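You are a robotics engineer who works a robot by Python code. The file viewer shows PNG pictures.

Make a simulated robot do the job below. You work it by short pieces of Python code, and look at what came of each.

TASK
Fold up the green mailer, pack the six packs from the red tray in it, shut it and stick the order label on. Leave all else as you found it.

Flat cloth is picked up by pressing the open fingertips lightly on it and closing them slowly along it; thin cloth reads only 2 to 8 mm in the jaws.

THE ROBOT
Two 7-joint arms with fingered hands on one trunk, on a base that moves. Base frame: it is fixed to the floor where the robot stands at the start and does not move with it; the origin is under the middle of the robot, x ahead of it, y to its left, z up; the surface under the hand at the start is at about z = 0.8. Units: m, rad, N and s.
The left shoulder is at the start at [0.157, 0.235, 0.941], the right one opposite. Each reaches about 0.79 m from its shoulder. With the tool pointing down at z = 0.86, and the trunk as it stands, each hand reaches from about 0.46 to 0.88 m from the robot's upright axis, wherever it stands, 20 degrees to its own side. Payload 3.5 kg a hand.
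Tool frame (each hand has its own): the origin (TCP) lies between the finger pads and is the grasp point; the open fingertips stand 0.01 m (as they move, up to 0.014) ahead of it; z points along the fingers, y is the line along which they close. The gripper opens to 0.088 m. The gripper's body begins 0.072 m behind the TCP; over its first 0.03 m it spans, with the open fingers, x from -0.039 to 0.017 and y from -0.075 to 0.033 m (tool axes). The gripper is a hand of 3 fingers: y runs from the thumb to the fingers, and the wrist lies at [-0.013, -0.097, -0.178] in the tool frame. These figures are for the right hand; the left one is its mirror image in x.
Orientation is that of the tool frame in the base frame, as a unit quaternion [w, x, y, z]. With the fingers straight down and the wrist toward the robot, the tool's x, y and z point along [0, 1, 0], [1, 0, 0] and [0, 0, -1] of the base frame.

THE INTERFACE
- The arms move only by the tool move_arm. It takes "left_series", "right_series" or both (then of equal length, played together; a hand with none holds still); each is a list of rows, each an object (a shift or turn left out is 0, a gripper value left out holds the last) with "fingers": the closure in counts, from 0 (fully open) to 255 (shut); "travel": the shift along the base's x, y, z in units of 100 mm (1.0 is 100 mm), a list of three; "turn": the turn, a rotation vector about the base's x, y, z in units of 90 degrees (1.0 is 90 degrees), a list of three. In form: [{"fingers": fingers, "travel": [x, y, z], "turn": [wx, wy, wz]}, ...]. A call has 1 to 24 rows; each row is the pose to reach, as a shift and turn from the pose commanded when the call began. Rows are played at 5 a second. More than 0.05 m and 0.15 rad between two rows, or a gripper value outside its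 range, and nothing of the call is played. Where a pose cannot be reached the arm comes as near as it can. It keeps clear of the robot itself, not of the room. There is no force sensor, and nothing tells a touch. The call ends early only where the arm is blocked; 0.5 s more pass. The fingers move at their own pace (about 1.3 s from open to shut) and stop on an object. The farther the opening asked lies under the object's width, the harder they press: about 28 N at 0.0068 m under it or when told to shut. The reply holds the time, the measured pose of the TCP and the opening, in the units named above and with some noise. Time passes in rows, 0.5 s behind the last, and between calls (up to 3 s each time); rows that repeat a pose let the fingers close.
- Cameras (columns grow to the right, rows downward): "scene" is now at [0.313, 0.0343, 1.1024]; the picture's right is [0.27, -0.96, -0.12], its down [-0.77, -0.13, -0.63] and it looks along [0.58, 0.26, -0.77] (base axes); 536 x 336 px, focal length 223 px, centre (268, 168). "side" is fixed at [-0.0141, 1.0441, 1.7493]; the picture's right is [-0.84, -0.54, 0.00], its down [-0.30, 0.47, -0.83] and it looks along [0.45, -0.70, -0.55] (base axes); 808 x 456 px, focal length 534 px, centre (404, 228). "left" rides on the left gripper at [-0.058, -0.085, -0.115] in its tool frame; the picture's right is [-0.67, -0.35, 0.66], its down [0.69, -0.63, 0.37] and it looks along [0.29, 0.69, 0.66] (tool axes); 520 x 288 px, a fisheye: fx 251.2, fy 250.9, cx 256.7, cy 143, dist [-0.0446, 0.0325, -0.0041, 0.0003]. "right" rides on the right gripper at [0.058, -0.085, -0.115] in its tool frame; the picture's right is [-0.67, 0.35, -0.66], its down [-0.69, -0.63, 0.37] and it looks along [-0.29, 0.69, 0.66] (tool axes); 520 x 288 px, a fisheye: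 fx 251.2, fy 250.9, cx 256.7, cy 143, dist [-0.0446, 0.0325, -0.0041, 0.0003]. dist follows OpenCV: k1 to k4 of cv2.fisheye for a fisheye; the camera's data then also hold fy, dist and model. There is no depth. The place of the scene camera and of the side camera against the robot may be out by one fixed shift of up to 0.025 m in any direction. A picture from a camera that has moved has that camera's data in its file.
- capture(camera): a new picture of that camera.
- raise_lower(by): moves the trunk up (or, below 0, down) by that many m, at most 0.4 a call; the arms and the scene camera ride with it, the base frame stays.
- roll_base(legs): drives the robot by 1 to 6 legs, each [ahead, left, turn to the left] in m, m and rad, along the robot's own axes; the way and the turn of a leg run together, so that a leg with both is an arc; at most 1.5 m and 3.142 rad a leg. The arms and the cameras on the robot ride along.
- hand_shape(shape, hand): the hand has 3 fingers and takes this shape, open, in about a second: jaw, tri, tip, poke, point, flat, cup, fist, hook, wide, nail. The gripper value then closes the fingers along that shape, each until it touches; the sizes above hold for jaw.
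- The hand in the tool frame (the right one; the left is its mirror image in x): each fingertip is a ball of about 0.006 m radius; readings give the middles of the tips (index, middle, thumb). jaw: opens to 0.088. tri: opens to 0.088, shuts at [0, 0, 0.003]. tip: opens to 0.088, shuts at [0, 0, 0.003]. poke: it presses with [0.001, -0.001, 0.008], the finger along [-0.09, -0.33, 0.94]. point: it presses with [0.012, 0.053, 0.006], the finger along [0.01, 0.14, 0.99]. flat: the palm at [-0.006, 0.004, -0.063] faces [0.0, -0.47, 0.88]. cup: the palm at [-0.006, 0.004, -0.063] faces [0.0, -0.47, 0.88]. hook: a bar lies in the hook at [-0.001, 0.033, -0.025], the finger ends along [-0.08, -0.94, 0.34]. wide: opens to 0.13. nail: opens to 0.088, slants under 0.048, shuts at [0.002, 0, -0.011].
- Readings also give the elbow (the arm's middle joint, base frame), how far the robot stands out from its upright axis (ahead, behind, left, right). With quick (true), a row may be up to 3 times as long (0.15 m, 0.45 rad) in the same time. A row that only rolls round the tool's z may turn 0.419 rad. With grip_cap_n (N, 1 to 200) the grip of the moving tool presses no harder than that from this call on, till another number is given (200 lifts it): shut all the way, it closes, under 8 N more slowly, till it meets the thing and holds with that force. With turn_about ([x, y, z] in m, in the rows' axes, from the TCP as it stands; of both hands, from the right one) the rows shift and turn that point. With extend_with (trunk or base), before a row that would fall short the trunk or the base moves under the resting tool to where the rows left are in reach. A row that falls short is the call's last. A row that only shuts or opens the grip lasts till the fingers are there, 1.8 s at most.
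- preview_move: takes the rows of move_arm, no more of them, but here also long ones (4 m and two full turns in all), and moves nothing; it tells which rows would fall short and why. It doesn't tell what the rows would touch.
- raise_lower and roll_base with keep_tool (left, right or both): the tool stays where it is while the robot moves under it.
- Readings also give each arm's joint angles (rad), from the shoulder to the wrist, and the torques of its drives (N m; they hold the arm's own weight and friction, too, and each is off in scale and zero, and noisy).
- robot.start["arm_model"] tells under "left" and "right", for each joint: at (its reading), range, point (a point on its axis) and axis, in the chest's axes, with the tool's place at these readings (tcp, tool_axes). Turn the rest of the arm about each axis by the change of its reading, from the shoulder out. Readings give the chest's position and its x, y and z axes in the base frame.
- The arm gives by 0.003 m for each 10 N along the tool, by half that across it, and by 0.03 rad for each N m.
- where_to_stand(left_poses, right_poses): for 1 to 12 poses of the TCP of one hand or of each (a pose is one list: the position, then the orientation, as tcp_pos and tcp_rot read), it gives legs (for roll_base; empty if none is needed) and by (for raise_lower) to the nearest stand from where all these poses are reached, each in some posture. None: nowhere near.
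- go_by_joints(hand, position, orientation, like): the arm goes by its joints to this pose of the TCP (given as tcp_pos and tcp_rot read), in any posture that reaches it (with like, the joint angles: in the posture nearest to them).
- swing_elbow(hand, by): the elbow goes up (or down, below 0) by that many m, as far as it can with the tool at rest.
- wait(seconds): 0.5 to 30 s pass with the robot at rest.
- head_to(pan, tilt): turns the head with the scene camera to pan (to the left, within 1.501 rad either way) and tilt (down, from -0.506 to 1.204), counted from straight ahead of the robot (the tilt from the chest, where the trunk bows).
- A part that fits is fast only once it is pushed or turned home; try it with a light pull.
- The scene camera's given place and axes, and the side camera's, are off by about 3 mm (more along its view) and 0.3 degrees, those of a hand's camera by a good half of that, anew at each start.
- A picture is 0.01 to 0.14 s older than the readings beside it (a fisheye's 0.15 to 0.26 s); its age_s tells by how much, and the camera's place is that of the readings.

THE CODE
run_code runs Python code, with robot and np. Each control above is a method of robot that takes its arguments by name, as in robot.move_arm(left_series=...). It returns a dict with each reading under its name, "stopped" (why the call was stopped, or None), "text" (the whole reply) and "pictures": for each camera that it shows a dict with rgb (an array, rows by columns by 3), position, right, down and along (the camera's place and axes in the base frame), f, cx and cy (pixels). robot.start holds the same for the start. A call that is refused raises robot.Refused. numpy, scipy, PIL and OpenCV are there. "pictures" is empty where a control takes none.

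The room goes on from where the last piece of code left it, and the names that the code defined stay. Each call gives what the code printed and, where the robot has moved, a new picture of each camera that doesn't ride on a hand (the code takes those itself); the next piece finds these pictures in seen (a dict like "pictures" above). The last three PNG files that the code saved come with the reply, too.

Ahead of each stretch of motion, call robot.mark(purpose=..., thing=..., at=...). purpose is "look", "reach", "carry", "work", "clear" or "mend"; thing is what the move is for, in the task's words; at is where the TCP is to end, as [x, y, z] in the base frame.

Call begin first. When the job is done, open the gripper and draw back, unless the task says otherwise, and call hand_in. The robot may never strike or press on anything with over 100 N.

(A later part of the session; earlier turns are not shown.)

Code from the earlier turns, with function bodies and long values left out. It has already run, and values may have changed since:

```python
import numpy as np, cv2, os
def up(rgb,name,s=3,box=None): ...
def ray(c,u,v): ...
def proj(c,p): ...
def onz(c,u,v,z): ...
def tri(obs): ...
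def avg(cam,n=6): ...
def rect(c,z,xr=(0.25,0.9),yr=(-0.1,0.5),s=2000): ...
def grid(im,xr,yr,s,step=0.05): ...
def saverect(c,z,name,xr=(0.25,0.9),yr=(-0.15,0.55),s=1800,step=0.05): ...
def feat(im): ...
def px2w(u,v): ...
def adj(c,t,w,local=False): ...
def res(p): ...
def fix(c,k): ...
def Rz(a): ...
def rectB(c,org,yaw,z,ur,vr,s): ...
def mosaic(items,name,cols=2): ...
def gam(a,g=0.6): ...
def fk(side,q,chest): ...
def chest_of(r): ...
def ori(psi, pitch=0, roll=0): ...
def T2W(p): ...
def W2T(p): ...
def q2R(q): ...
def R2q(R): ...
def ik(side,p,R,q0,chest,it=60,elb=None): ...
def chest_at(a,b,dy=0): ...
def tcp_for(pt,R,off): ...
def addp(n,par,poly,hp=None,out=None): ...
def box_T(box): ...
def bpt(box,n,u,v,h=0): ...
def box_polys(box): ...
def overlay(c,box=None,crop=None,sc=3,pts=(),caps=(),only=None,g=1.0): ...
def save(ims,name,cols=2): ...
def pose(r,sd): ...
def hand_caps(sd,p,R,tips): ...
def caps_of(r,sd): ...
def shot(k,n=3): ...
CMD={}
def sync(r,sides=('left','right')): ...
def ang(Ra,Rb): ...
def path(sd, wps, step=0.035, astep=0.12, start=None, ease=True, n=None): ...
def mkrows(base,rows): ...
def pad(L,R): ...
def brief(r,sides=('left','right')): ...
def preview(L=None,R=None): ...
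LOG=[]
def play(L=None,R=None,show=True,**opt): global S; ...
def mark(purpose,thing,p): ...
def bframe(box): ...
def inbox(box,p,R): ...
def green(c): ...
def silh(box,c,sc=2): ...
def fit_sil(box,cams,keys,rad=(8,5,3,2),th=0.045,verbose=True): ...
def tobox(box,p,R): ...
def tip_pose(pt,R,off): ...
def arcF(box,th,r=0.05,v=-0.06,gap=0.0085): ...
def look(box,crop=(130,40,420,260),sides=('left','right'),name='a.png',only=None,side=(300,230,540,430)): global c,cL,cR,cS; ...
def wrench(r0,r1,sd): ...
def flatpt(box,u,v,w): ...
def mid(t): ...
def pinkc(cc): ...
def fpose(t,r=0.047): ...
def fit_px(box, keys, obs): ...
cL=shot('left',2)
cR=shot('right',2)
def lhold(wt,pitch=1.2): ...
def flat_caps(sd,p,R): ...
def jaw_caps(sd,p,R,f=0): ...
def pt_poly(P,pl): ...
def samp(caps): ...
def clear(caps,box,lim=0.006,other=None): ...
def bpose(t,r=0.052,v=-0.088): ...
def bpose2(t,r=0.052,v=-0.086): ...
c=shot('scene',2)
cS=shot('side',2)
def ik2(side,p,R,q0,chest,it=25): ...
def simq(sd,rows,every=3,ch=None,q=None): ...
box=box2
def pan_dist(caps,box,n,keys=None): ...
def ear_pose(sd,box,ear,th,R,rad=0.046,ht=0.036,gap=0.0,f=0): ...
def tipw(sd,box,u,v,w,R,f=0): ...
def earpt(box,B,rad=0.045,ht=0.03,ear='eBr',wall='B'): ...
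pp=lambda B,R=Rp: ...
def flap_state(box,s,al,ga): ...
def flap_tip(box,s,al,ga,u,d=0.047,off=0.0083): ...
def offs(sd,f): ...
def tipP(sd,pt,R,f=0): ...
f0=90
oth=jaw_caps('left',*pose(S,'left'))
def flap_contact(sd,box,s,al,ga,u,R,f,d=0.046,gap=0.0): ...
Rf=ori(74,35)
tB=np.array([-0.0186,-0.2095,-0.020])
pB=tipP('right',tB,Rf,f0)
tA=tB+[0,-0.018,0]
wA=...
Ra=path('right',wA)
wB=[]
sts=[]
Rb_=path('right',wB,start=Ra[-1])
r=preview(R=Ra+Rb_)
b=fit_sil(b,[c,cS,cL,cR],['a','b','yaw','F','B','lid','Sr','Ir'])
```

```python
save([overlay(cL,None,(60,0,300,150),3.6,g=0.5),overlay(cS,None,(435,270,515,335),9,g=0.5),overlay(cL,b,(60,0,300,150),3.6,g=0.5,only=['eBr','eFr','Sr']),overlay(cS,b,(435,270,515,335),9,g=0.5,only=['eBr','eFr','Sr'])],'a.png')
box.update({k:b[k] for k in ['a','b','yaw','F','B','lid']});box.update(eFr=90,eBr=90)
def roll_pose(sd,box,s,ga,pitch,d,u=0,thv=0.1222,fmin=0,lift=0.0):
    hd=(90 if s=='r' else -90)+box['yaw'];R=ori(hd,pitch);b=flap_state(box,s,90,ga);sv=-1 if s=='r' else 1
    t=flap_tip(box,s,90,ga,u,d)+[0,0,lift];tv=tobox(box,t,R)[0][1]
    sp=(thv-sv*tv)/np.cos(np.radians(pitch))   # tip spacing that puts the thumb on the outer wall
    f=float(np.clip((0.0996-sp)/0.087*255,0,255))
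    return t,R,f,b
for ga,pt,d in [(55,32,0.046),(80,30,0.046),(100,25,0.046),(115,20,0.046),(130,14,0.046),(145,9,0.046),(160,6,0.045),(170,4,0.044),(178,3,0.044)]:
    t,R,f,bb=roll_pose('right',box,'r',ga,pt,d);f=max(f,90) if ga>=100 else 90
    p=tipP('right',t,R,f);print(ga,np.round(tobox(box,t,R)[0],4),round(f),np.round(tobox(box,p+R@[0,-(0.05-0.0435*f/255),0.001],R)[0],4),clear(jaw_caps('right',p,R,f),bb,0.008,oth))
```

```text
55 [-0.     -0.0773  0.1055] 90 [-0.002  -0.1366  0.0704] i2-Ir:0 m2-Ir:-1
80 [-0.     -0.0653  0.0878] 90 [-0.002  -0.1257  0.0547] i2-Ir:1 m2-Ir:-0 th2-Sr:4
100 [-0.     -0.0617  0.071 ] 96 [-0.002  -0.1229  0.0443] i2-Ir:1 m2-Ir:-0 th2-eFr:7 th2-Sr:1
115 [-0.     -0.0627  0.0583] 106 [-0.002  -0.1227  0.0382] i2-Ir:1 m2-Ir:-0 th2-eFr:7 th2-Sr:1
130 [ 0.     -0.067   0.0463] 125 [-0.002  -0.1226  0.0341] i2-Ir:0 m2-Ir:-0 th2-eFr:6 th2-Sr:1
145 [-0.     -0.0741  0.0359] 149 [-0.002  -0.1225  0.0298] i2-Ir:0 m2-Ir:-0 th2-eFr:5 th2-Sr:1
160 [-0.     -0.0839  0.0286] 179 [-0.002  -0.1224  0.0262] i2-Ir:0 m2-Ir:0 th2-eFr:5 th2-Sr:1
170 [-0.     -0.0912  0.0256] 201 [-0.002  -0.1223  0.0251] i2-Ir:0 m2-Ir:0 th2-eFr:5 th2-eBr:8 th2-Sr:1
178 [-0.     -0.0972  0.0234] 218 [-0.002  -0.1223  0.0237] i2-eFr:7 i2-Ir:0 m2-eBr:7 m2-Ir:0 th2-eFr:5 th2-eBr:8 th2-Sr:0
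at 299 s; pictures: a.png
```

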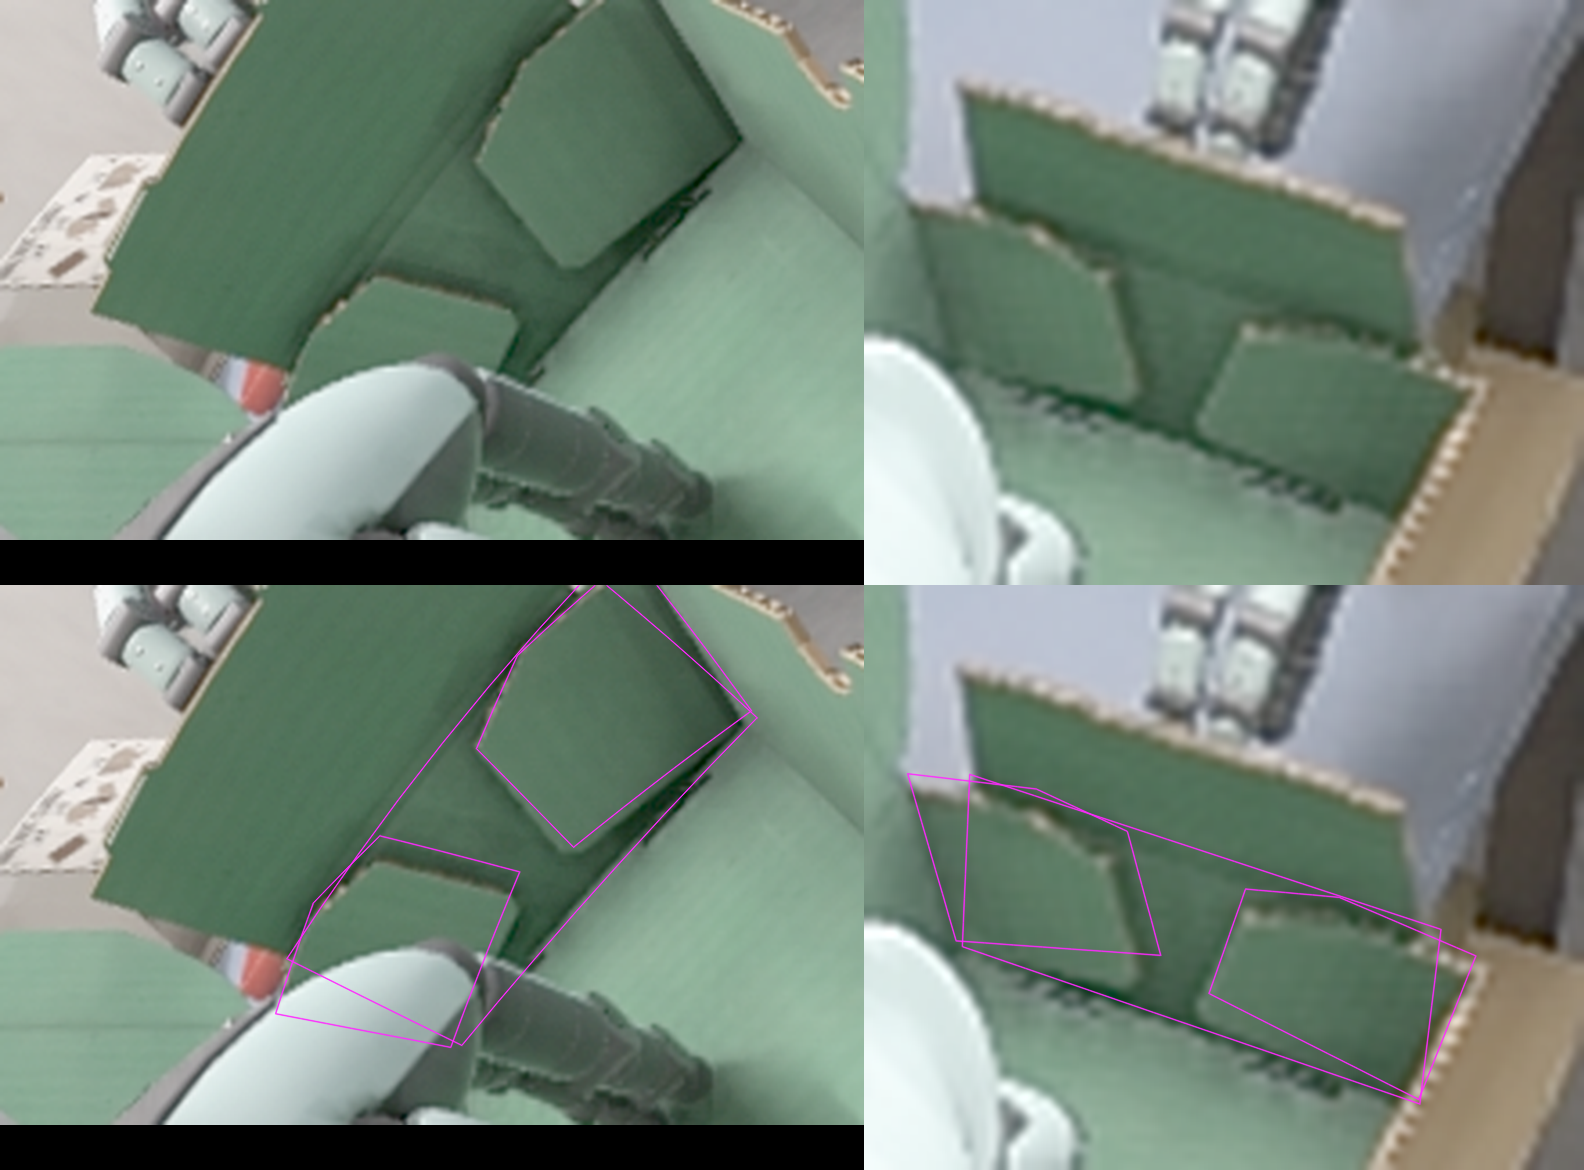

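```python
rows=[]
for ga,pt in [(40,32),(54,32),(68,31),(81,30),(93,27),(104,23.5),(115,20),(125,16),(135,12.5),(145,9),(153,7),(160,6),(167,5)]:
    t,R,f,bb=roll_pose('right',box,'r',ga,pt,0.046 if ga<150 else 0.045);f=90 if ga<110 else f
    rows.append((tipP('right',t,R,f),R,f))
print([round(r[2]) for r in rows]);r=preview(R=rows);assert 'every row' in r['text']
mark('work','green mailer: roll the right inner wall in',rows[-1][0])
play(R=rows)
b=flap_state(box,'r',90,167)
look(b,crop=(230,100,450,300))
b=fit_sil(b,[c,cS,cL,cR],['a','b','yaw','F','B','lid'])
```

```text
[90, 90, 90, 90, 90, 90, 106, 118, 132, 149, 165, 179, 194]
PREVIEW 13 every row is in reach
right fingertips at the last pose, as now bent (base frame): [[0.398, 0.14, 0.827], [0.411, 0.143, 0.827], [0.41, 0.072, 0.821]]
STOPPED time_s: 303.6
left_tcp_pos: [0.3929, 0.2538, 0.8113]
left_tcp_rot: [0.012, 0.998, 0.067, 0.004]
left_grip_width: 0.0774
left_shape: jaw
left_fingertips: [[-0.0051, 0.0493, 0.0019], [0.0069, 0.0509, 0.003], [-0.002, -0.0458, 0.0008]]
left_joint angles: [1.627, 1.433, -1.007, 1.998, 2.436, -1.258, -0.333]
left_joint torques: [7.94, 5.05, 3.42, -0.59, -0.41, -0.2, -0.14]
left_elbow: [0.1794, 0.5495, 0.9722]
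right_tcp_pos: [0.4057, 0.1175, 0.865]
right_tcp_rot: [-0.001, -0.045, 0.988, 0.147]
right_grip_width: 0.047
right_shape: jaw
right_fingertips: [[0.0056, 0.0321, 0.0034], [-0.008, 0.0339, 0.0031], [0.0002, -0.0256, 0.0022]]
right_joint angles: [1.745, 1.009, -0.955, 1.943, 2.129, -1.026, -0.005]
right_joint torques: [7.04, 4.54, 0.31, -0.43, -0.74, -1.69, -0.09]
right_elbow: [0.362, -0.298, 0.9441]
right joints allow a turn about the tool's z of: [2.793, -1.222]
trunk travel left (down, up): [-0.051, 0.403]
robot x, y, heading: [-0.0984, 0.0365, 0.112]
stands out: [0.578, 0.252, 0.543, 0.453]
chest position: [-0.0019, 0.0487, 0.9466]
chest axes: [[0.9022, 0.1042, -0.4185], [-0.1147, 0.9934, 0.0001], [0.4157, 0.0479, 0.9082]]
head pan, tilt: [0.201, 0.401]
stopped in row 11 (right hand): the arm was blocked; the commanded pose is now the measured one
t 303.6 stopped stopped in row 11 (right hand): the arm was blocked; the commanded pose is now the measured one
left p [0.0443 0.0792 0.0113] err [-0.3  0.6  8.3] rot [-0.2 -0.4  0.6] w 0.0774 jaw elb [-0.134  0.398  0.172]
   tips [[0.0401, 0.0298, 0.0106], [0.0522, 0.0284, 0.0096], [0.0414, 0.125, 0.0094]] loc [[-0.0051, 0.0493, 0.0019], [0.0069, 0.0509, 0.003], [-0.002, -0.0458, 0.0008]]
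   q [1.627, 1.433, -1.007, 1.998, 2.436, -1.258, -0.333] tq [7.94, 5.05, 3.42, -0.59, -0.41, -0.2, -0.14]
right p [ 0.0413 -0.0576  0.065 ] err [ 2.  10.5 36.8] rot [11.9 -0.9 -0.1] w 0.047 jaw elb [-0.05  -0.465  0.144]
   tips [[0.0365, -0.0258, 0.071], [0.0501, -0.0245, 0.072], [0.0406, -0.0815, 0.0555]] loc [[0.0056, 0.0321, 0.0034], [-0.008, 0.0339, 0.0031], [0.0002, -0.0256, 0.0022]]
   q [1.745, 1.009, -0.955, 1.943, 2.129, -1.026, -0.005] tq [7.04, 4.54, 0.31, -0.43, -0.74, -1.69, -0.09]
EXTRA ["right joints allow a turn about the tool's z of: [2.793, -1.222]", 'stopped in row 11 (right hand): the arm was blocked; the commanded pose is now the measured one']
Traceback (most recent call last):
  File "code81", line 7, in <module>
    play(R=rows)
    ~~~~^^^^^^^^
  File "code15", line 56, in play
    print('STOPPED',S['text']);brief(S);sync(S,[sd for sd,X in (('left',L),('right',R)) if X]);raise RuntimeError('stopped')
                                                                                               ^^^^^^^^^^^^^^^^^^^^^^^^^^^^^
RuntimeError: stopped
at 304 s; pictures: scene, side
```

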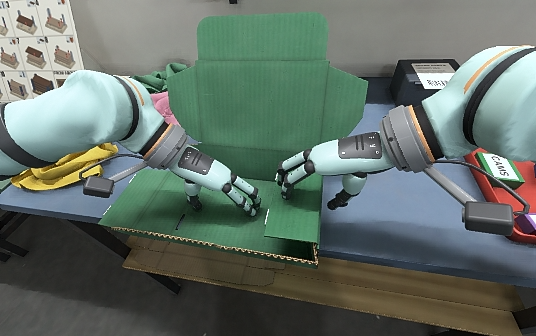

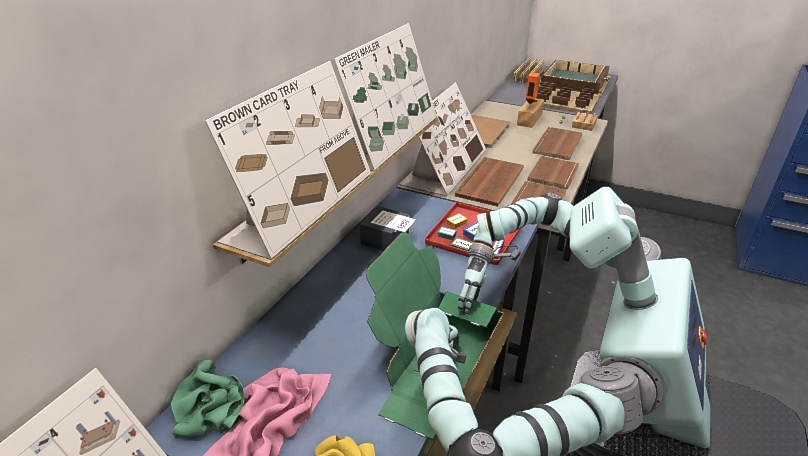

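```python
b=flap_state(box,'r',90,100)
look(b,crop=(230,130,390,290),side=(410,260,530,370))
save([overlay(cL,None,(60,0,300,150),3.6,g=0.5),overlay(cS,None,(425,275,520,350),8,g=0.5),overlay(c,None,(240,150,360,280),6,g=0.6),overlay(cR,None,(40,0,400,288),2.4,g=0.6)],'b.png')
b=fit_sil(b,[c,cS,cL,cR],['a','b','yaw','F','B','lid'])
```

```text
{'a': 0.0438, 'b': 0.0382, 'yaw': -1.4514, 'F': 80.2649, 'B': 72.6349, 'lid': -10.0463} 604 med 0.46
at 309 s; pictures: a.png, b.png
```

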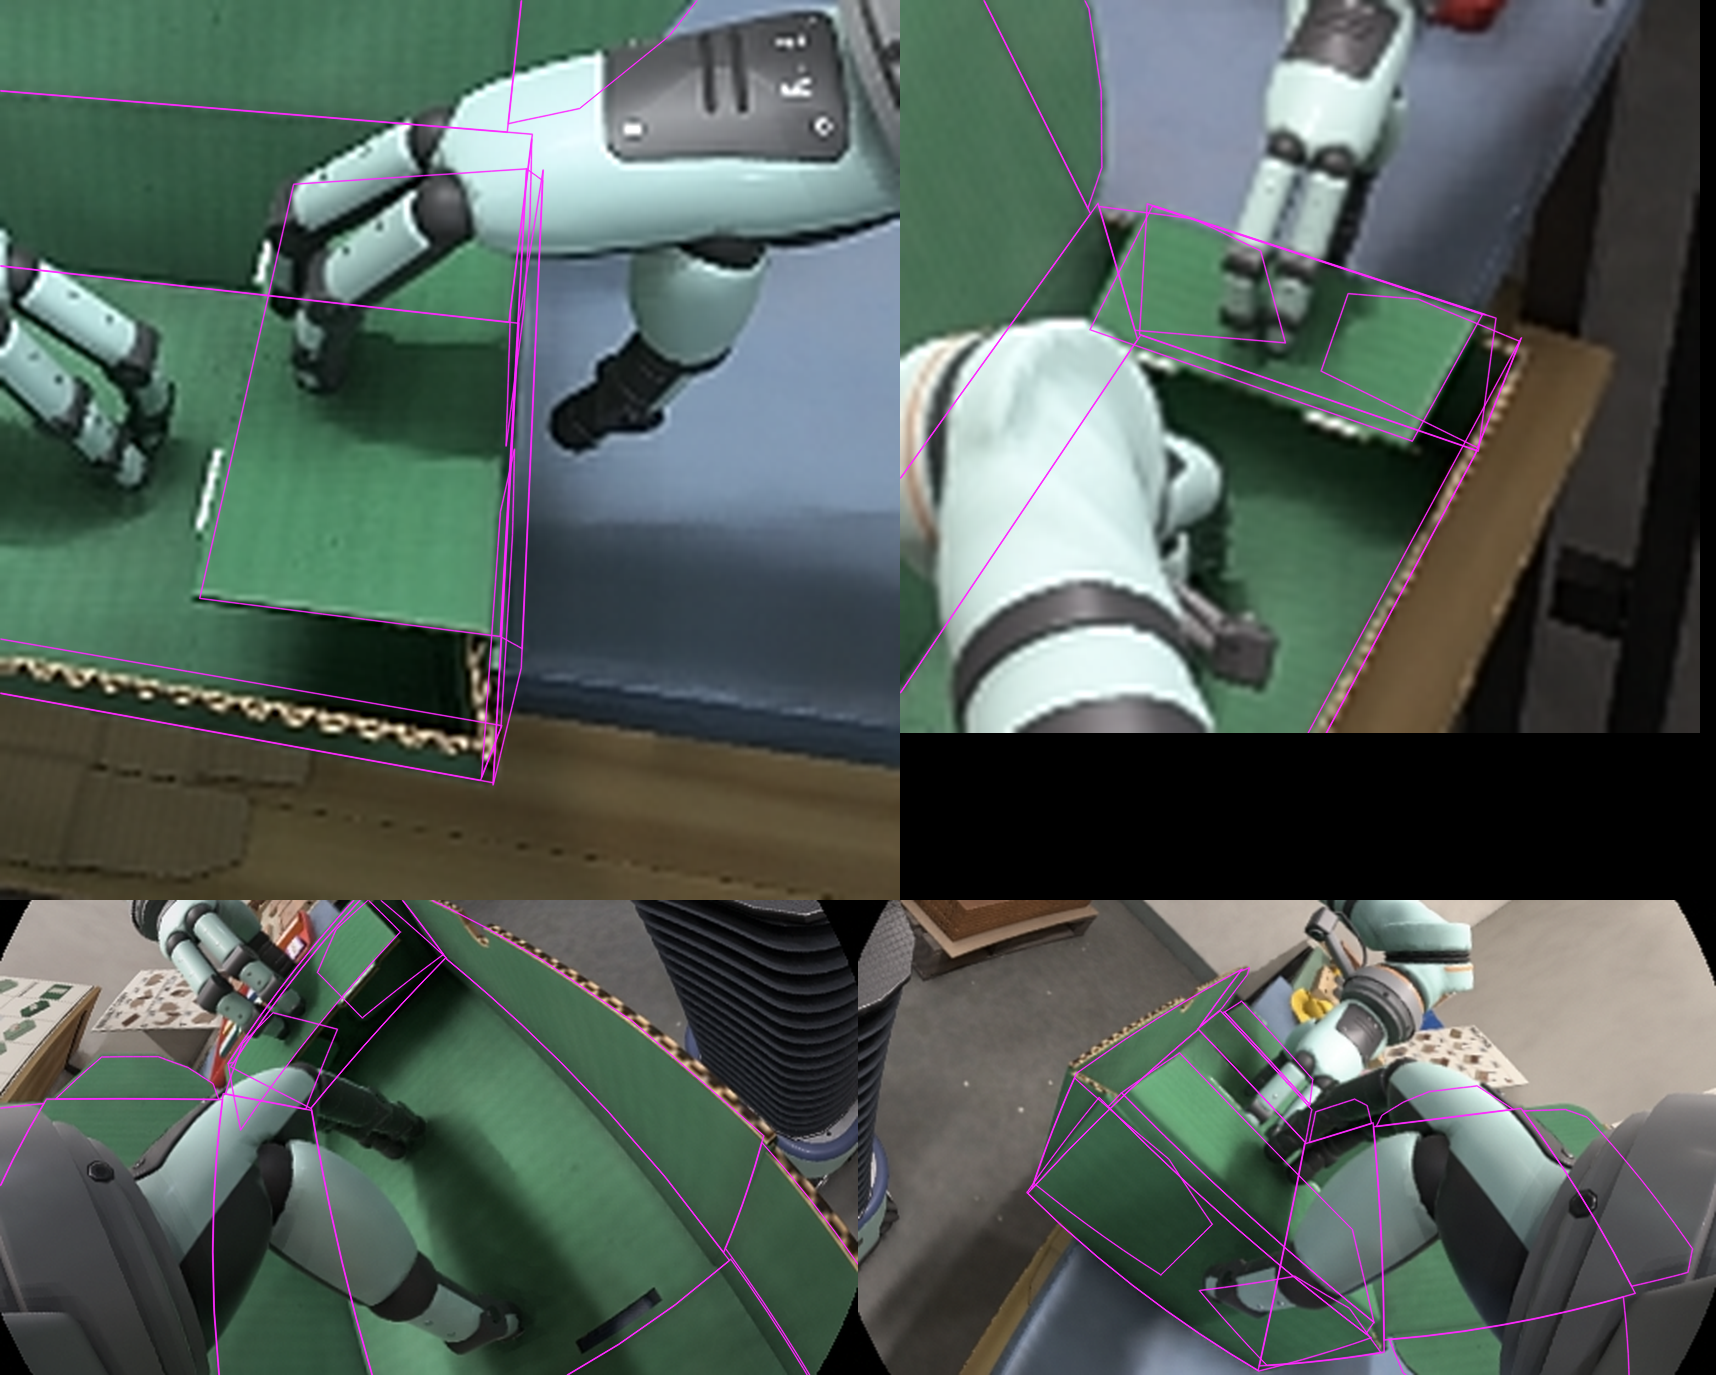

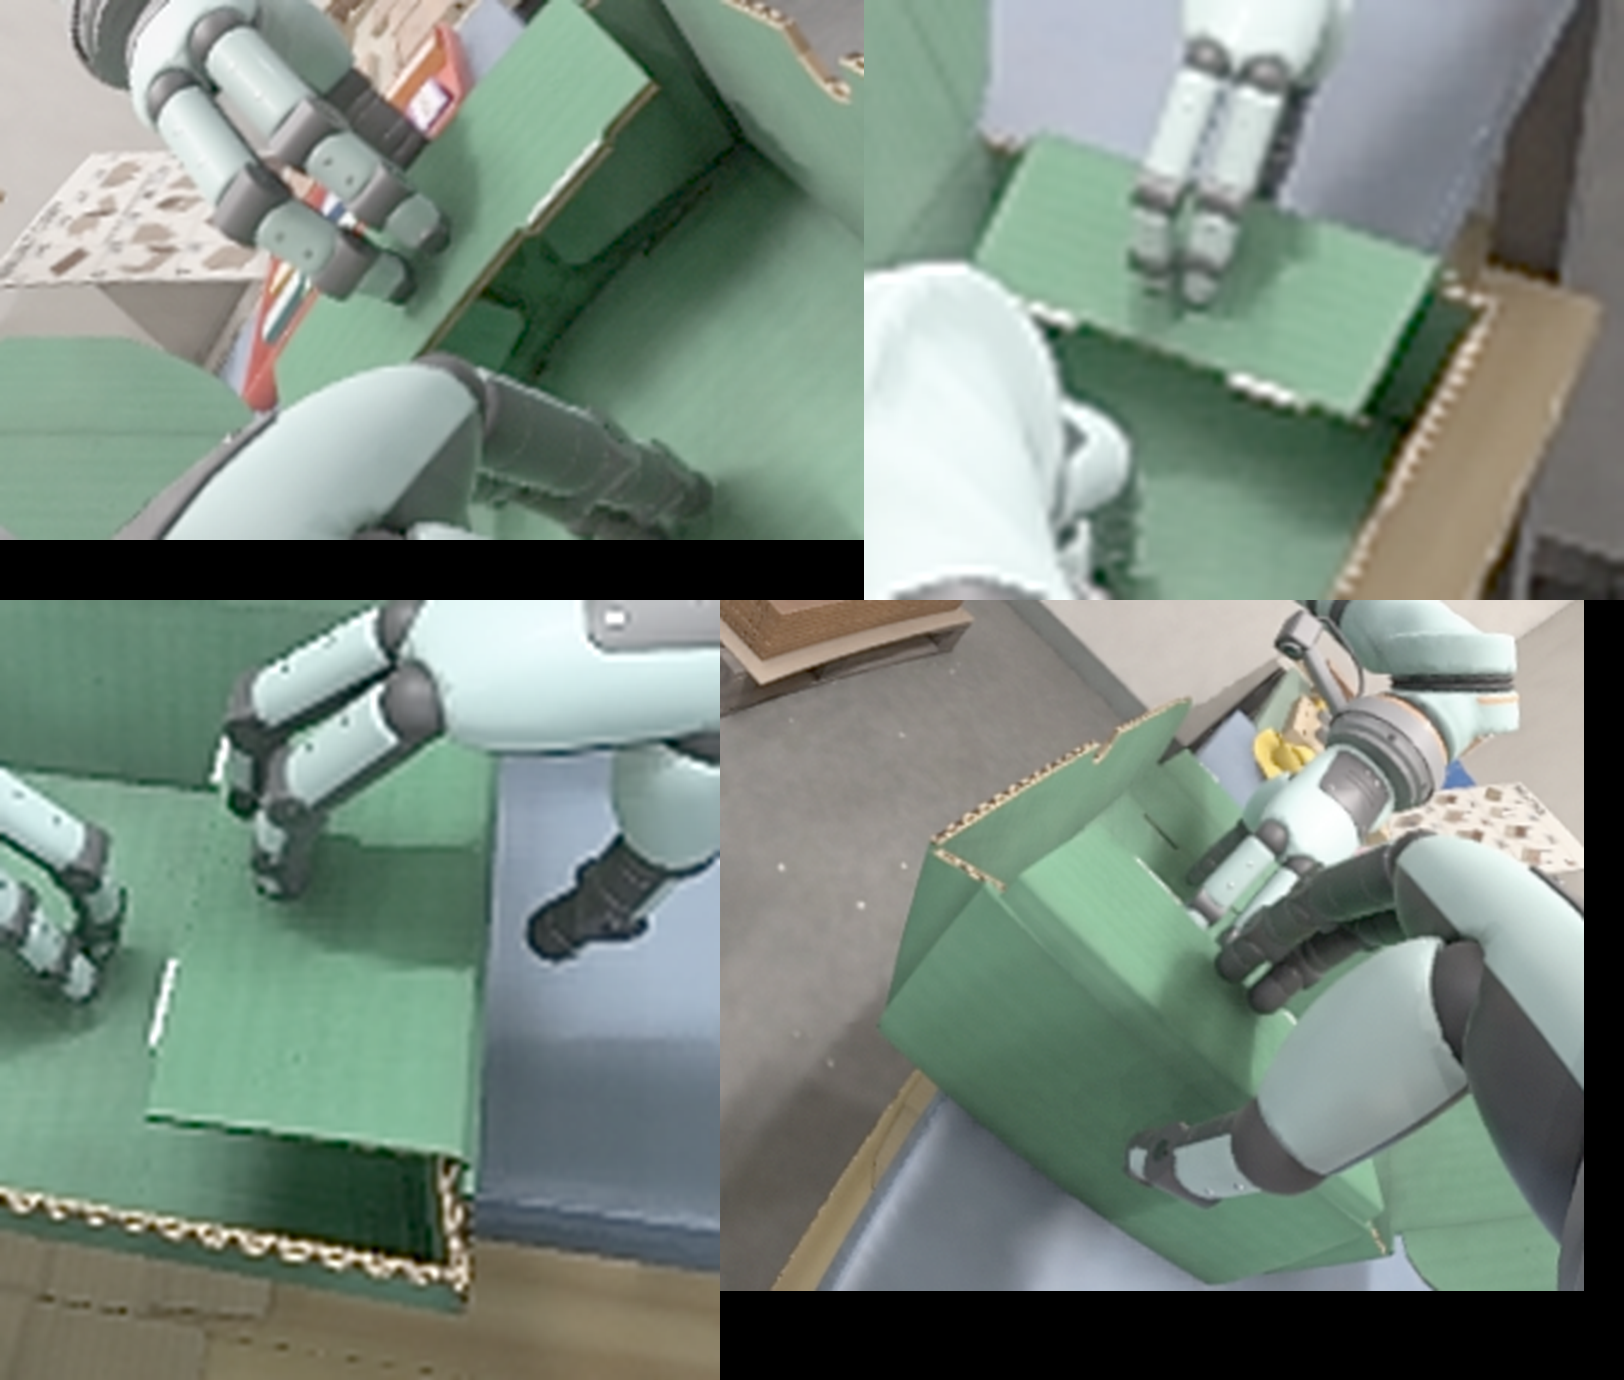

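```python
S=robot.wait(seconds=0.5);sync(S);brief(S)
box.update({k:b[k] for k in ['a','b','yaw','F','B','lid']})
cL=shot('left',3)
ims=[]
for e in (92,100):
    bb=flap_state(dict(box,eBr=e,eFr=90),'r',90,103)
    ims.append(overlay(cL,bb,(130,30,280,130),5.5,g=0.45,only=['eBr','eFr','Ir']))
save(ims,'a.png')
print(wrench(LOG[-2],S,'right'),wrench(LOG[-2],S,'left'))
```

```text
t 311.9 stopped None
left p [0.0429 0.0799 0.0121] err [0. 0. 0.] rot [0. 0. 0.] w 0.078 jaw elb [-0.135  0.396  0.169]
   tips [[0.0384, 0.0305, 0.0116], [0.0522, 0.0298, 0.0099], [0.0412, 0.1255, 0.0097]] loc [[-0.0051, 0.0493, 0.0019], [0.0087, 0.0501, 0.0037], [-0.0011, -0.0457, 0.0011]]
   q [1.62, 1.431, -1.007, 1.998, 2.435, -1.257, -0.339] tq [8.64, 3.89, 3.67, -0.25, -0.1, 0.0, 0.01]
right p [ 0.0407 -0.0576  0.0651] err [0. 0. 0.] rot [0. 0. 0.] w 0.0508 jaw elb [-0.051 -0.462  0.145]
   tips [[0.0358, -0.0257, 0.0708], [0.0499, -0.0273, 0.0712], [0.0401, -0.0876, 0.0531]] loc [[0.0056, 0.0321, 0.0034], [-0.0085, 0.0309, 0.0029], [-0.0001, -0.0322, 0.003]]
   q [1.747, 1.005, -0.958, 1.941, 2.131, -1.033, -0.003] tq [6.06, 4.93, -0.68, -0.64, -0.72, -2.3, 0.0]
[-2.6  1.1 12.4] [  0.2  -0.4 -13.2]
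at 313 s; pictures: scene, side, a.png
```

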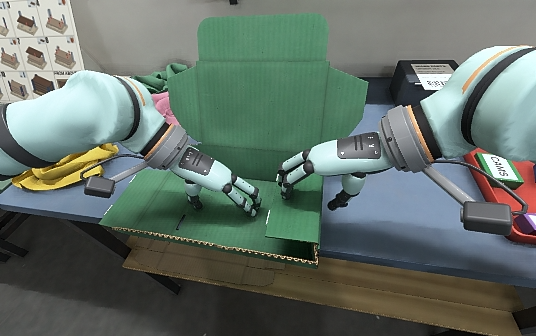

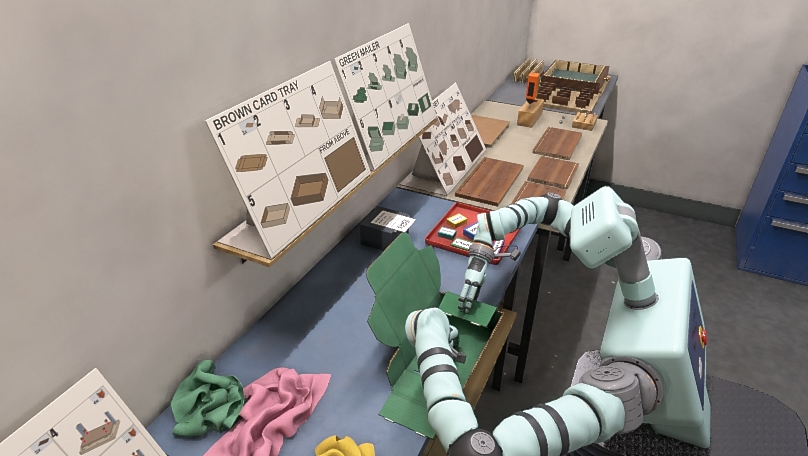

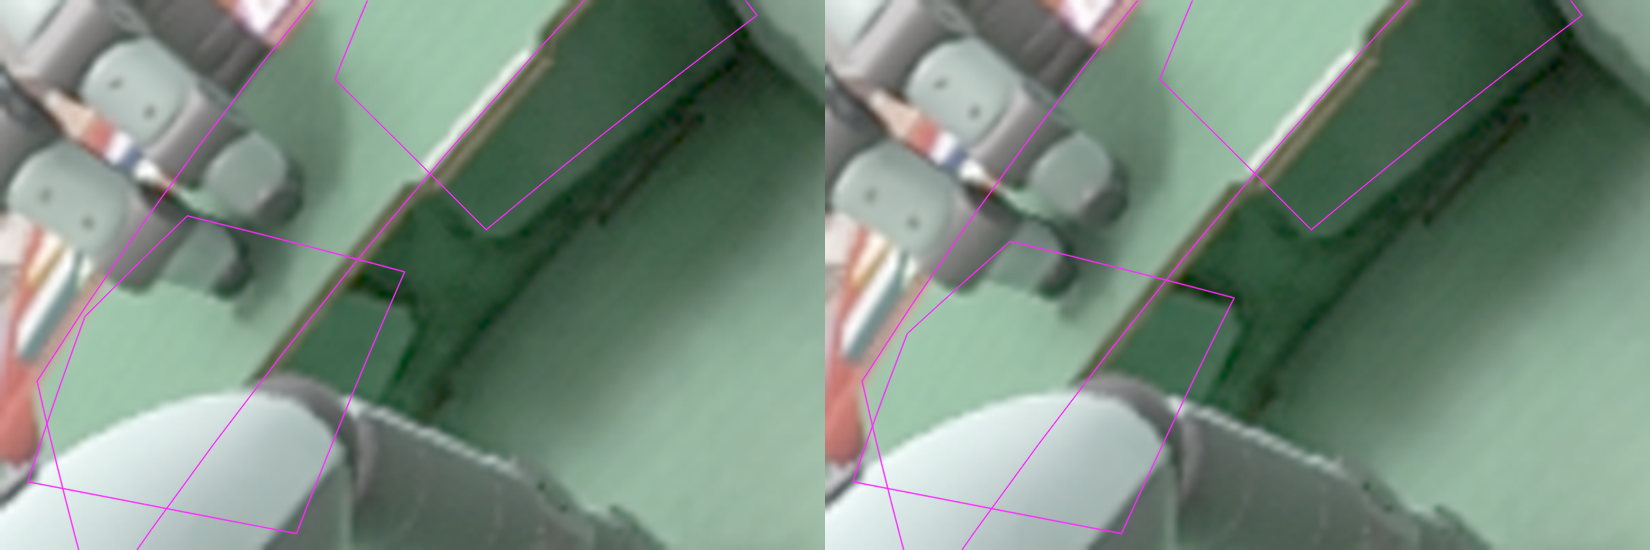

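```python
box.update(eBr=101,eFr=90,Sr=90,Tr=40,Ir=63,eBl=0)
Rl=ori(-91.5,8);oth=jaw_caps('right',*pose(S,'right'),110)
pl=CMD['left'][0]
w1=[(pl+[0,0.002,0.012],ori(-89,2),0,0.015),(tipw('left',box,-0.005,0.04,0.038,Rl),Rl,0,0.035)]+[(tipw('left',box,*x,0.038,Rl),Rl,0,0.03) for x in [(-0.022,0.13),(-0.045,0.185),(-0.075,0.203),(-0.102,0.185)]]
wps=[]
for th in [0,20,45,70,95,120,135,150]:
    p,b=ear_pose('left',box,'eFl',th,Rl,gap=0.008 if th==0 else 0)
    wps.append((p,Rl,0,0.015));print(th,np.round(p,3),np.round(tobox(box,p+Rl@offs('left',0),Rl)[0],3),clear(jaw_caps('left',p,Rl),b,0.008,oth))
Lr=path('left',w1+wps)
for p,R,f in Lr[:13]: print(np.round(tobox(box,p+R@offs('left',0),R)[0],3),np.round(p+R@[0,-.05,0],3),clear(jaw_caps('left',p,R),box,0.008))
simq('left',Lr,4);preview(L=Lr);
```

```text
0 [-0.057  0.246  0.032] [-0.104  0.156  0.035] m2-eFl:8
20 [-0.031  0.249  0.032] [-0.078  0.16   0.035] m2-eFl:-0
45 [-0.008  0.243  0.032] [-0.055  0.154  0.035] m1-eFl:7 m2-eFl:-0
70 [0.01  0.225 0.032] [-0.037  0.137  0.035] i2-eFl:5 m1-eFl:6 m2-eFl:-0
95 [0.016 0.204 0.032] [-0.03   0.115  0.035] i1-eFl:6 i2-eFl:-0 m1-eFl:8 m2-eFl:1
120 [0.015 0.186 0.032] [-0.03   0.098  0.035] i1-eFl:6 i2-eFl:-0 m2-eFl:6
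135 [0.012 0.176 0.032] [-0.034  0.087  0.035] i1-eFl:6 i2-eFl:-0
150 [0.005 0.166 0.032] [-0.04   0.078  0.035] i1-eFl:6 i2-eFl:-0
[ 0.002 -0.007  0.016] [0.042 0.13  0.017] th2-floor:8
[0.001 0.003 0.028] [0.042 0.141 0.025] 
[-0.005  0.043  0.037] [0.04  0.181 0.027] 
[-0.01   0.074  0.037] [0.036 0.211 0.027] 
[-0.016  0.103  0.037] [0.031 0.241 0.027] 
[-0.022  0.132  0.037] [0.025 0.269 0.027] 
[-0.032  0.162  0.037] [0.016 0.3   0.027] 
[-0.046  0.187  0.037] [0.003 0.325 0.027] 
[-0.073  0.203  0.037] [-0.023  0.342  0.027] 
[-0.101  0.188  0.037] [-0.051  0.328  0.027] 
[-0.104  0.169  0.036] [-0.055  0.309  0.026] 
[-0.104  0.156  0.035] [-0.056  0.296  0.025] m2-eFl:8
[-0.094  0.158  0.035] [-0.045  0.297  0.025] m2-eFl:-2
0 [0.043 0.08  0.018] 0.0001 [ 1.62  1.43 -1.01  1.98  2.46 -1.27 -0.35] [[-0.136, 0.398, 0.173], [0.053, 0.183, 0.193]]
4 [0.03  0.191 0.034] 0.0005 [ 1.22  1.67 -0.66  1.85  2.84 -1.47 -0.72] [[-0.212, 0.438, 0.179], [0.046, 0.311, 0.196]]
8 [-0.025  0.292  0.034] 0.0337 [ 0.39  1.44  0.4   1.78  2.84 -2.06 -0.45] [[-0.275, 0.456, 0.096], [-0.009, 0.413, 0.197]]
12 [-0.047  0.248  0.032] 0.0028 [ 0.34  1.41  0.45  1.97  2.84 -1.92 -0.39] [[-0.283, 0.456, 0.087], [-0.031, 0.368, 0.194]]
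16 [0.009 0.226 0.032] 0.0 [ 0.72  1.43  0.06  1.84  2.78 -1.85 -0.42] [[-0.228, 0.444, 0.097], [0.025, 0.347, 0.194]]
20 [0.009 0.171 0.032] 0.0 [ 0.86  1.37 -0.07  1.95  2.66 -1.74 -0.31] [[-0.202, 0.433, 0.089], [0.024, 0.291, 0.194]]
21 [0.005 0.166 0.032] 0.0001 [ 0.86  1.37 -0.07  1.97  2.65 -1.72 -0.3 ] [[-0.203, 0.433, 0.088], [0.021, 0.287, 0.194]]
PREVIEW 22 left hand would fall short: row 8, 9, 10, 11 (row 8: joint 5 at its end (1 is at the shoulder); short by 0.007 m and 0.0 rad; another posture of the arm reaches the last pose; with extend_with the robot looks for a place from which the rows are in reach)
left fingertips at the last pose, as now bent (base frame): [[0.345, 0.285, 0.833], [0.359, 0.286, 0.831], [0.34, 0.38, 0.821]]
at 316 s; pictures: scene, side
```

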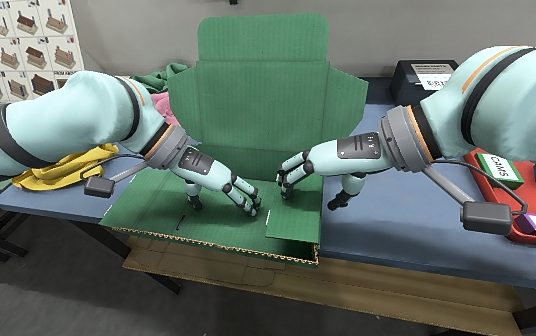

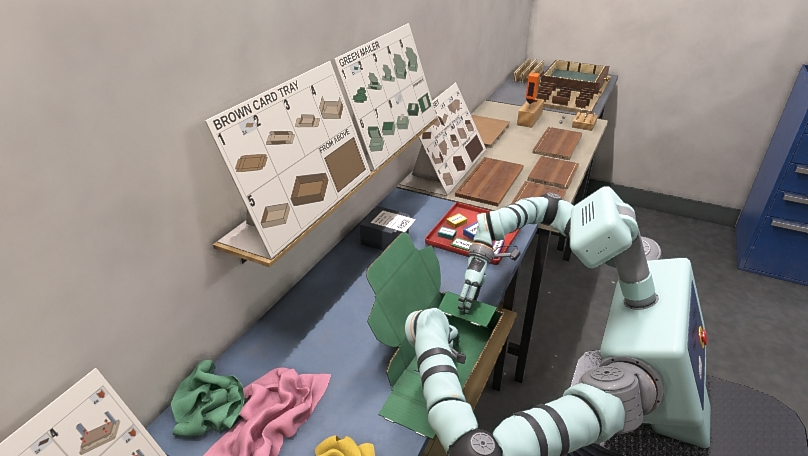

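```python
Rl=ori(-66,8)
w1=[(pl+[0,0.002,0.012],ori(-87,2),0,0.015),(tipw('left',box,0.0,0.04,0.038,ori(-80,7)),ori(-80,7),0,0.035),(tipw('left',box,-0.005,0.13,0.038,ori(-70,8)),ori(-70,8),0,0.035)]+[(tipw('left',box,*x,0.038,Rl),Rl,0,0.03) for x in [(-0.04,0.188),(-0.075,0.203),(-0.102,0.185)]]
wps=[]
for th in [0,20,45,70,95,120,135,150]:
    R=ori(-66-th*0.06,8)
    p,b=ear_pose('left',box,'eFl',th,R,gap=0.008 if th==0 else 0)
    wps.append((p,R,0,0.015));print(th,np.round(p,3),np.round(tobox(box,p+R@offs('left',0),R)[0],3),clear(jaw_caps('left',p,R),b,0.008,oth))
Lr=path('left',w1+wps)
for p,R,f in Lr[:13]: print(np.round(tobox(box,p+R@offs('left',0),R)[0],3),np.round(p+R@[0,-.05,0],3),clear(jaw_caps('left',p,R),box,0.008))
simq('left',Lr,4);preview(L=Lr);
```

```text
0 [-0.076  0.241  0.032] [-0.102  0.156  0.035] m2-eFl:8
20 [-0.049  0.244  0.032] [-0.076  0.159  0.035] m2-eFl:-0
45 [-0.025  0.237  0.032] [-0.053  0.152  0.035] i2-eFl:7 m1-eFl:8 m2-eFl:-0
70 [-0.007  0.219  0.032] [-0.036  0.134  0.035] i1-eFl:4 i2-eFl:0 m1-eFl:7 m2-eFl:-0
95 [-0.     0.203  0.032] [-0.029  0.117  0.035] i1-eFl:4 i2-eFl:-0 m2-eFl:5
120 [0.001 0.185 0.032] [-0.029  0.1    0.035] i1-eFl:5 i2-eFl:-0
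135 [-0.002  0.175  0.032] [-0.033  0.089  0.035] i1-eFl:5 i2-eFl:-0
150 [-0.008  0.165  0.032] [-0.039  0.078  0.035] i1-eFl:5 i2-eFl:-0
[ 0.003 -0.007  0.016] [0.041 0.13  0.017] th2-floor:8
[0.004 0.003 0.028] [0.037 0.14  0.026] 
[-0.     0.043  0.037] [0.025 0.178 0.028] 
[-0.002  0.079  0.037] [0.018 0.213 0.028] 
[-0.003  0.115  0.037] [0.011 0.247 0.027] 
[-0.01   0.145  0.037] [0.    0.276 0.027] 
[-0.025  0.172  0.037] [-0.017  0.302  0.027] 
[-0.045  0.192  0.037] [-0.039  0.321  0.027] 
[-0.074  0.203  0.037] [-0.067  0.333  0.027] 
[-0.101  0.188  0.037] [-0.095  0.318  0.027] 
[-0.102  0.169  0.036] [-0.096  0.3    0.026] 
[-0.102  0.156  0.035] [-0.096  0.287  0.025] m2-eFl:8
[-0.093  0.157  0.035] [-0.086  0.288  0.025] m2-eFl:-1
0 [0.043 0.08  0.018] 0.0 [ 1.62  1.43 -1.01  1.98  2.44 -1.26 -0.33] [[-0.137, 0.399, 0.174], [0.052, 0.183, 0.193]]
4 [0.026 0.2   0.034] 0.0 [ 1.36  1.9  -0.92  2.03  2.74 -1.05 -0.69] [[-0.257, 0.441, 0.226], [0.001, 0.318, 0.197]]
8 [-0.047  0.287  0.034] 0.0002 [ 1.99  2.27 -1.66  2.1   2.84 -1.2  -0.84] [[-0.367, 0.441, 0.229], [-0.084, 0.403, 0.196]]
12 [-0.067  0.242  0.032] 0.0 [ 1.92  2.3  -1.58  2.29  2.77 -1.07 -0.79] [[-0.376, 0.437, 0.236], [-0.103, 0.358, 0.194]]
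16 [-0.01   0.223  0.032] 0.0 [ 1.92  2.06 -1.55  2.14  2.75 -1.05 -0.76] [[-0.305, 0.444, 0.234], [-0.04, 0.341, 0.194]]
20 [-0.005  0.169  0.032] 0.0 [ 1.94  1.93 -1.51  2.19  2.66 -0.97 -0.66] [[-0.266, 0.441, 0.233], [-0.025, 0.289, 0.194]]
21 [-0.008  0.165  0.032] 0.0 [ 1.94  1.93 -1.51  2.2   2.66 -0.97 -0.65] [[-0.265, 0.441, 0.233], [-0.027, 0.285, 0.194]]
PREVIEW 22 every row is in reach
left fingertips at the last pose, as now bent (base frame): [[0.346, 0.283, 0.833], [0.359, 0.288, 0.832], [0.314, 0.373, 0.822]]
at 318 s; pictures: scene, side
```

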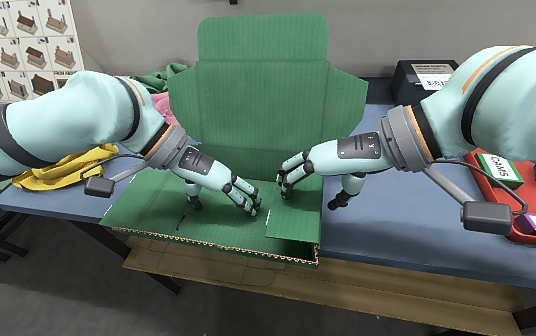

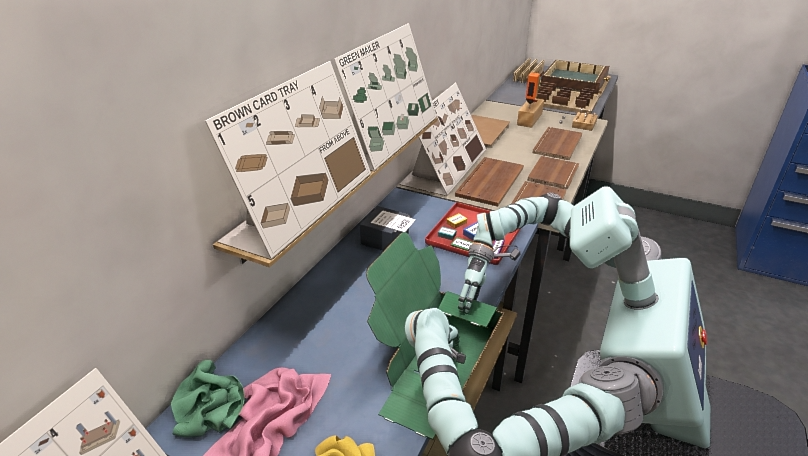

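```python
mark('work','green mailer: fold the front left ear in',Lr[-1][0])
play(L=Lr);brief(S,['right'])
b=dict(box);b['eFl']=145
look(b,crop=(90,110,360,300))
b=fit_sil(b,[c,cS,cL,cR],['a','b','yaw','F','B','lid'])
```

```text
t 323.8 stopped None
left p [-0.0063  0.1647  0.0281] err [ 1.8  0.  -3.6] rot [0.1 0.4 0.1] w 0.0853 jaw elb [-0.265  0.441  0.234]
   tips [[0.0009, 0.1136, 0.033], [0.0166, 0.1193, 0.0323], [-0.0198, 0.2119, 0.0188]] loc [[-0.0064, 0.0514, 0.0021], [0.0103, 0.0499, 0.0025], [-0.0007, -0.0499, 0.0026]]
   q [1.913, 1.932, -1.484, 2.21, 2.653, -0.967, -0.642] tq [5.73, 1.52, 4.62, -0.82, 0.25, 0.24, 0.05]
EXTRA ["left joints allow a turn about the tool's z of: [0.349, -0.873]"]
t 323.8 stopped None
right p [ 0.0409 -0.0581  0.0647] err [ 0.2 -0.5 -0.4] rot [-0.1  0.   0. ] w 0.0512 jaw elb [-0.053 -0.464  0.148]
   tips [[0.0361, -0.0262, 0.0704], [0.0501, -0.0278, 0.0707], [0.0404, -0.0881, 0.0528]] loc [[0.0056, 0.0321, 0.0034], [-0.0085, 0.0309, 0.0029], [-0.0001, -0.0322, 0.003]]
   q [1.742, 1.004, -0.962, 1.939, 2.128, -1.031, -0.009] tq [6.47, 4.82, -0.01, -0.53, -0.7, -1.94, -0.07]
EXTRA ["left joints allow a turn about the tool's z of: [0.349, -0.873]"]
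{'a': 0.0449, 'b': 0.0382, 'yaw': -1.4765, 'F': 78.8343, 'B': 73.9179, 'lid': -11.323} 677 med 0.65
at 324 s; pictures: scene, side, a.png
```

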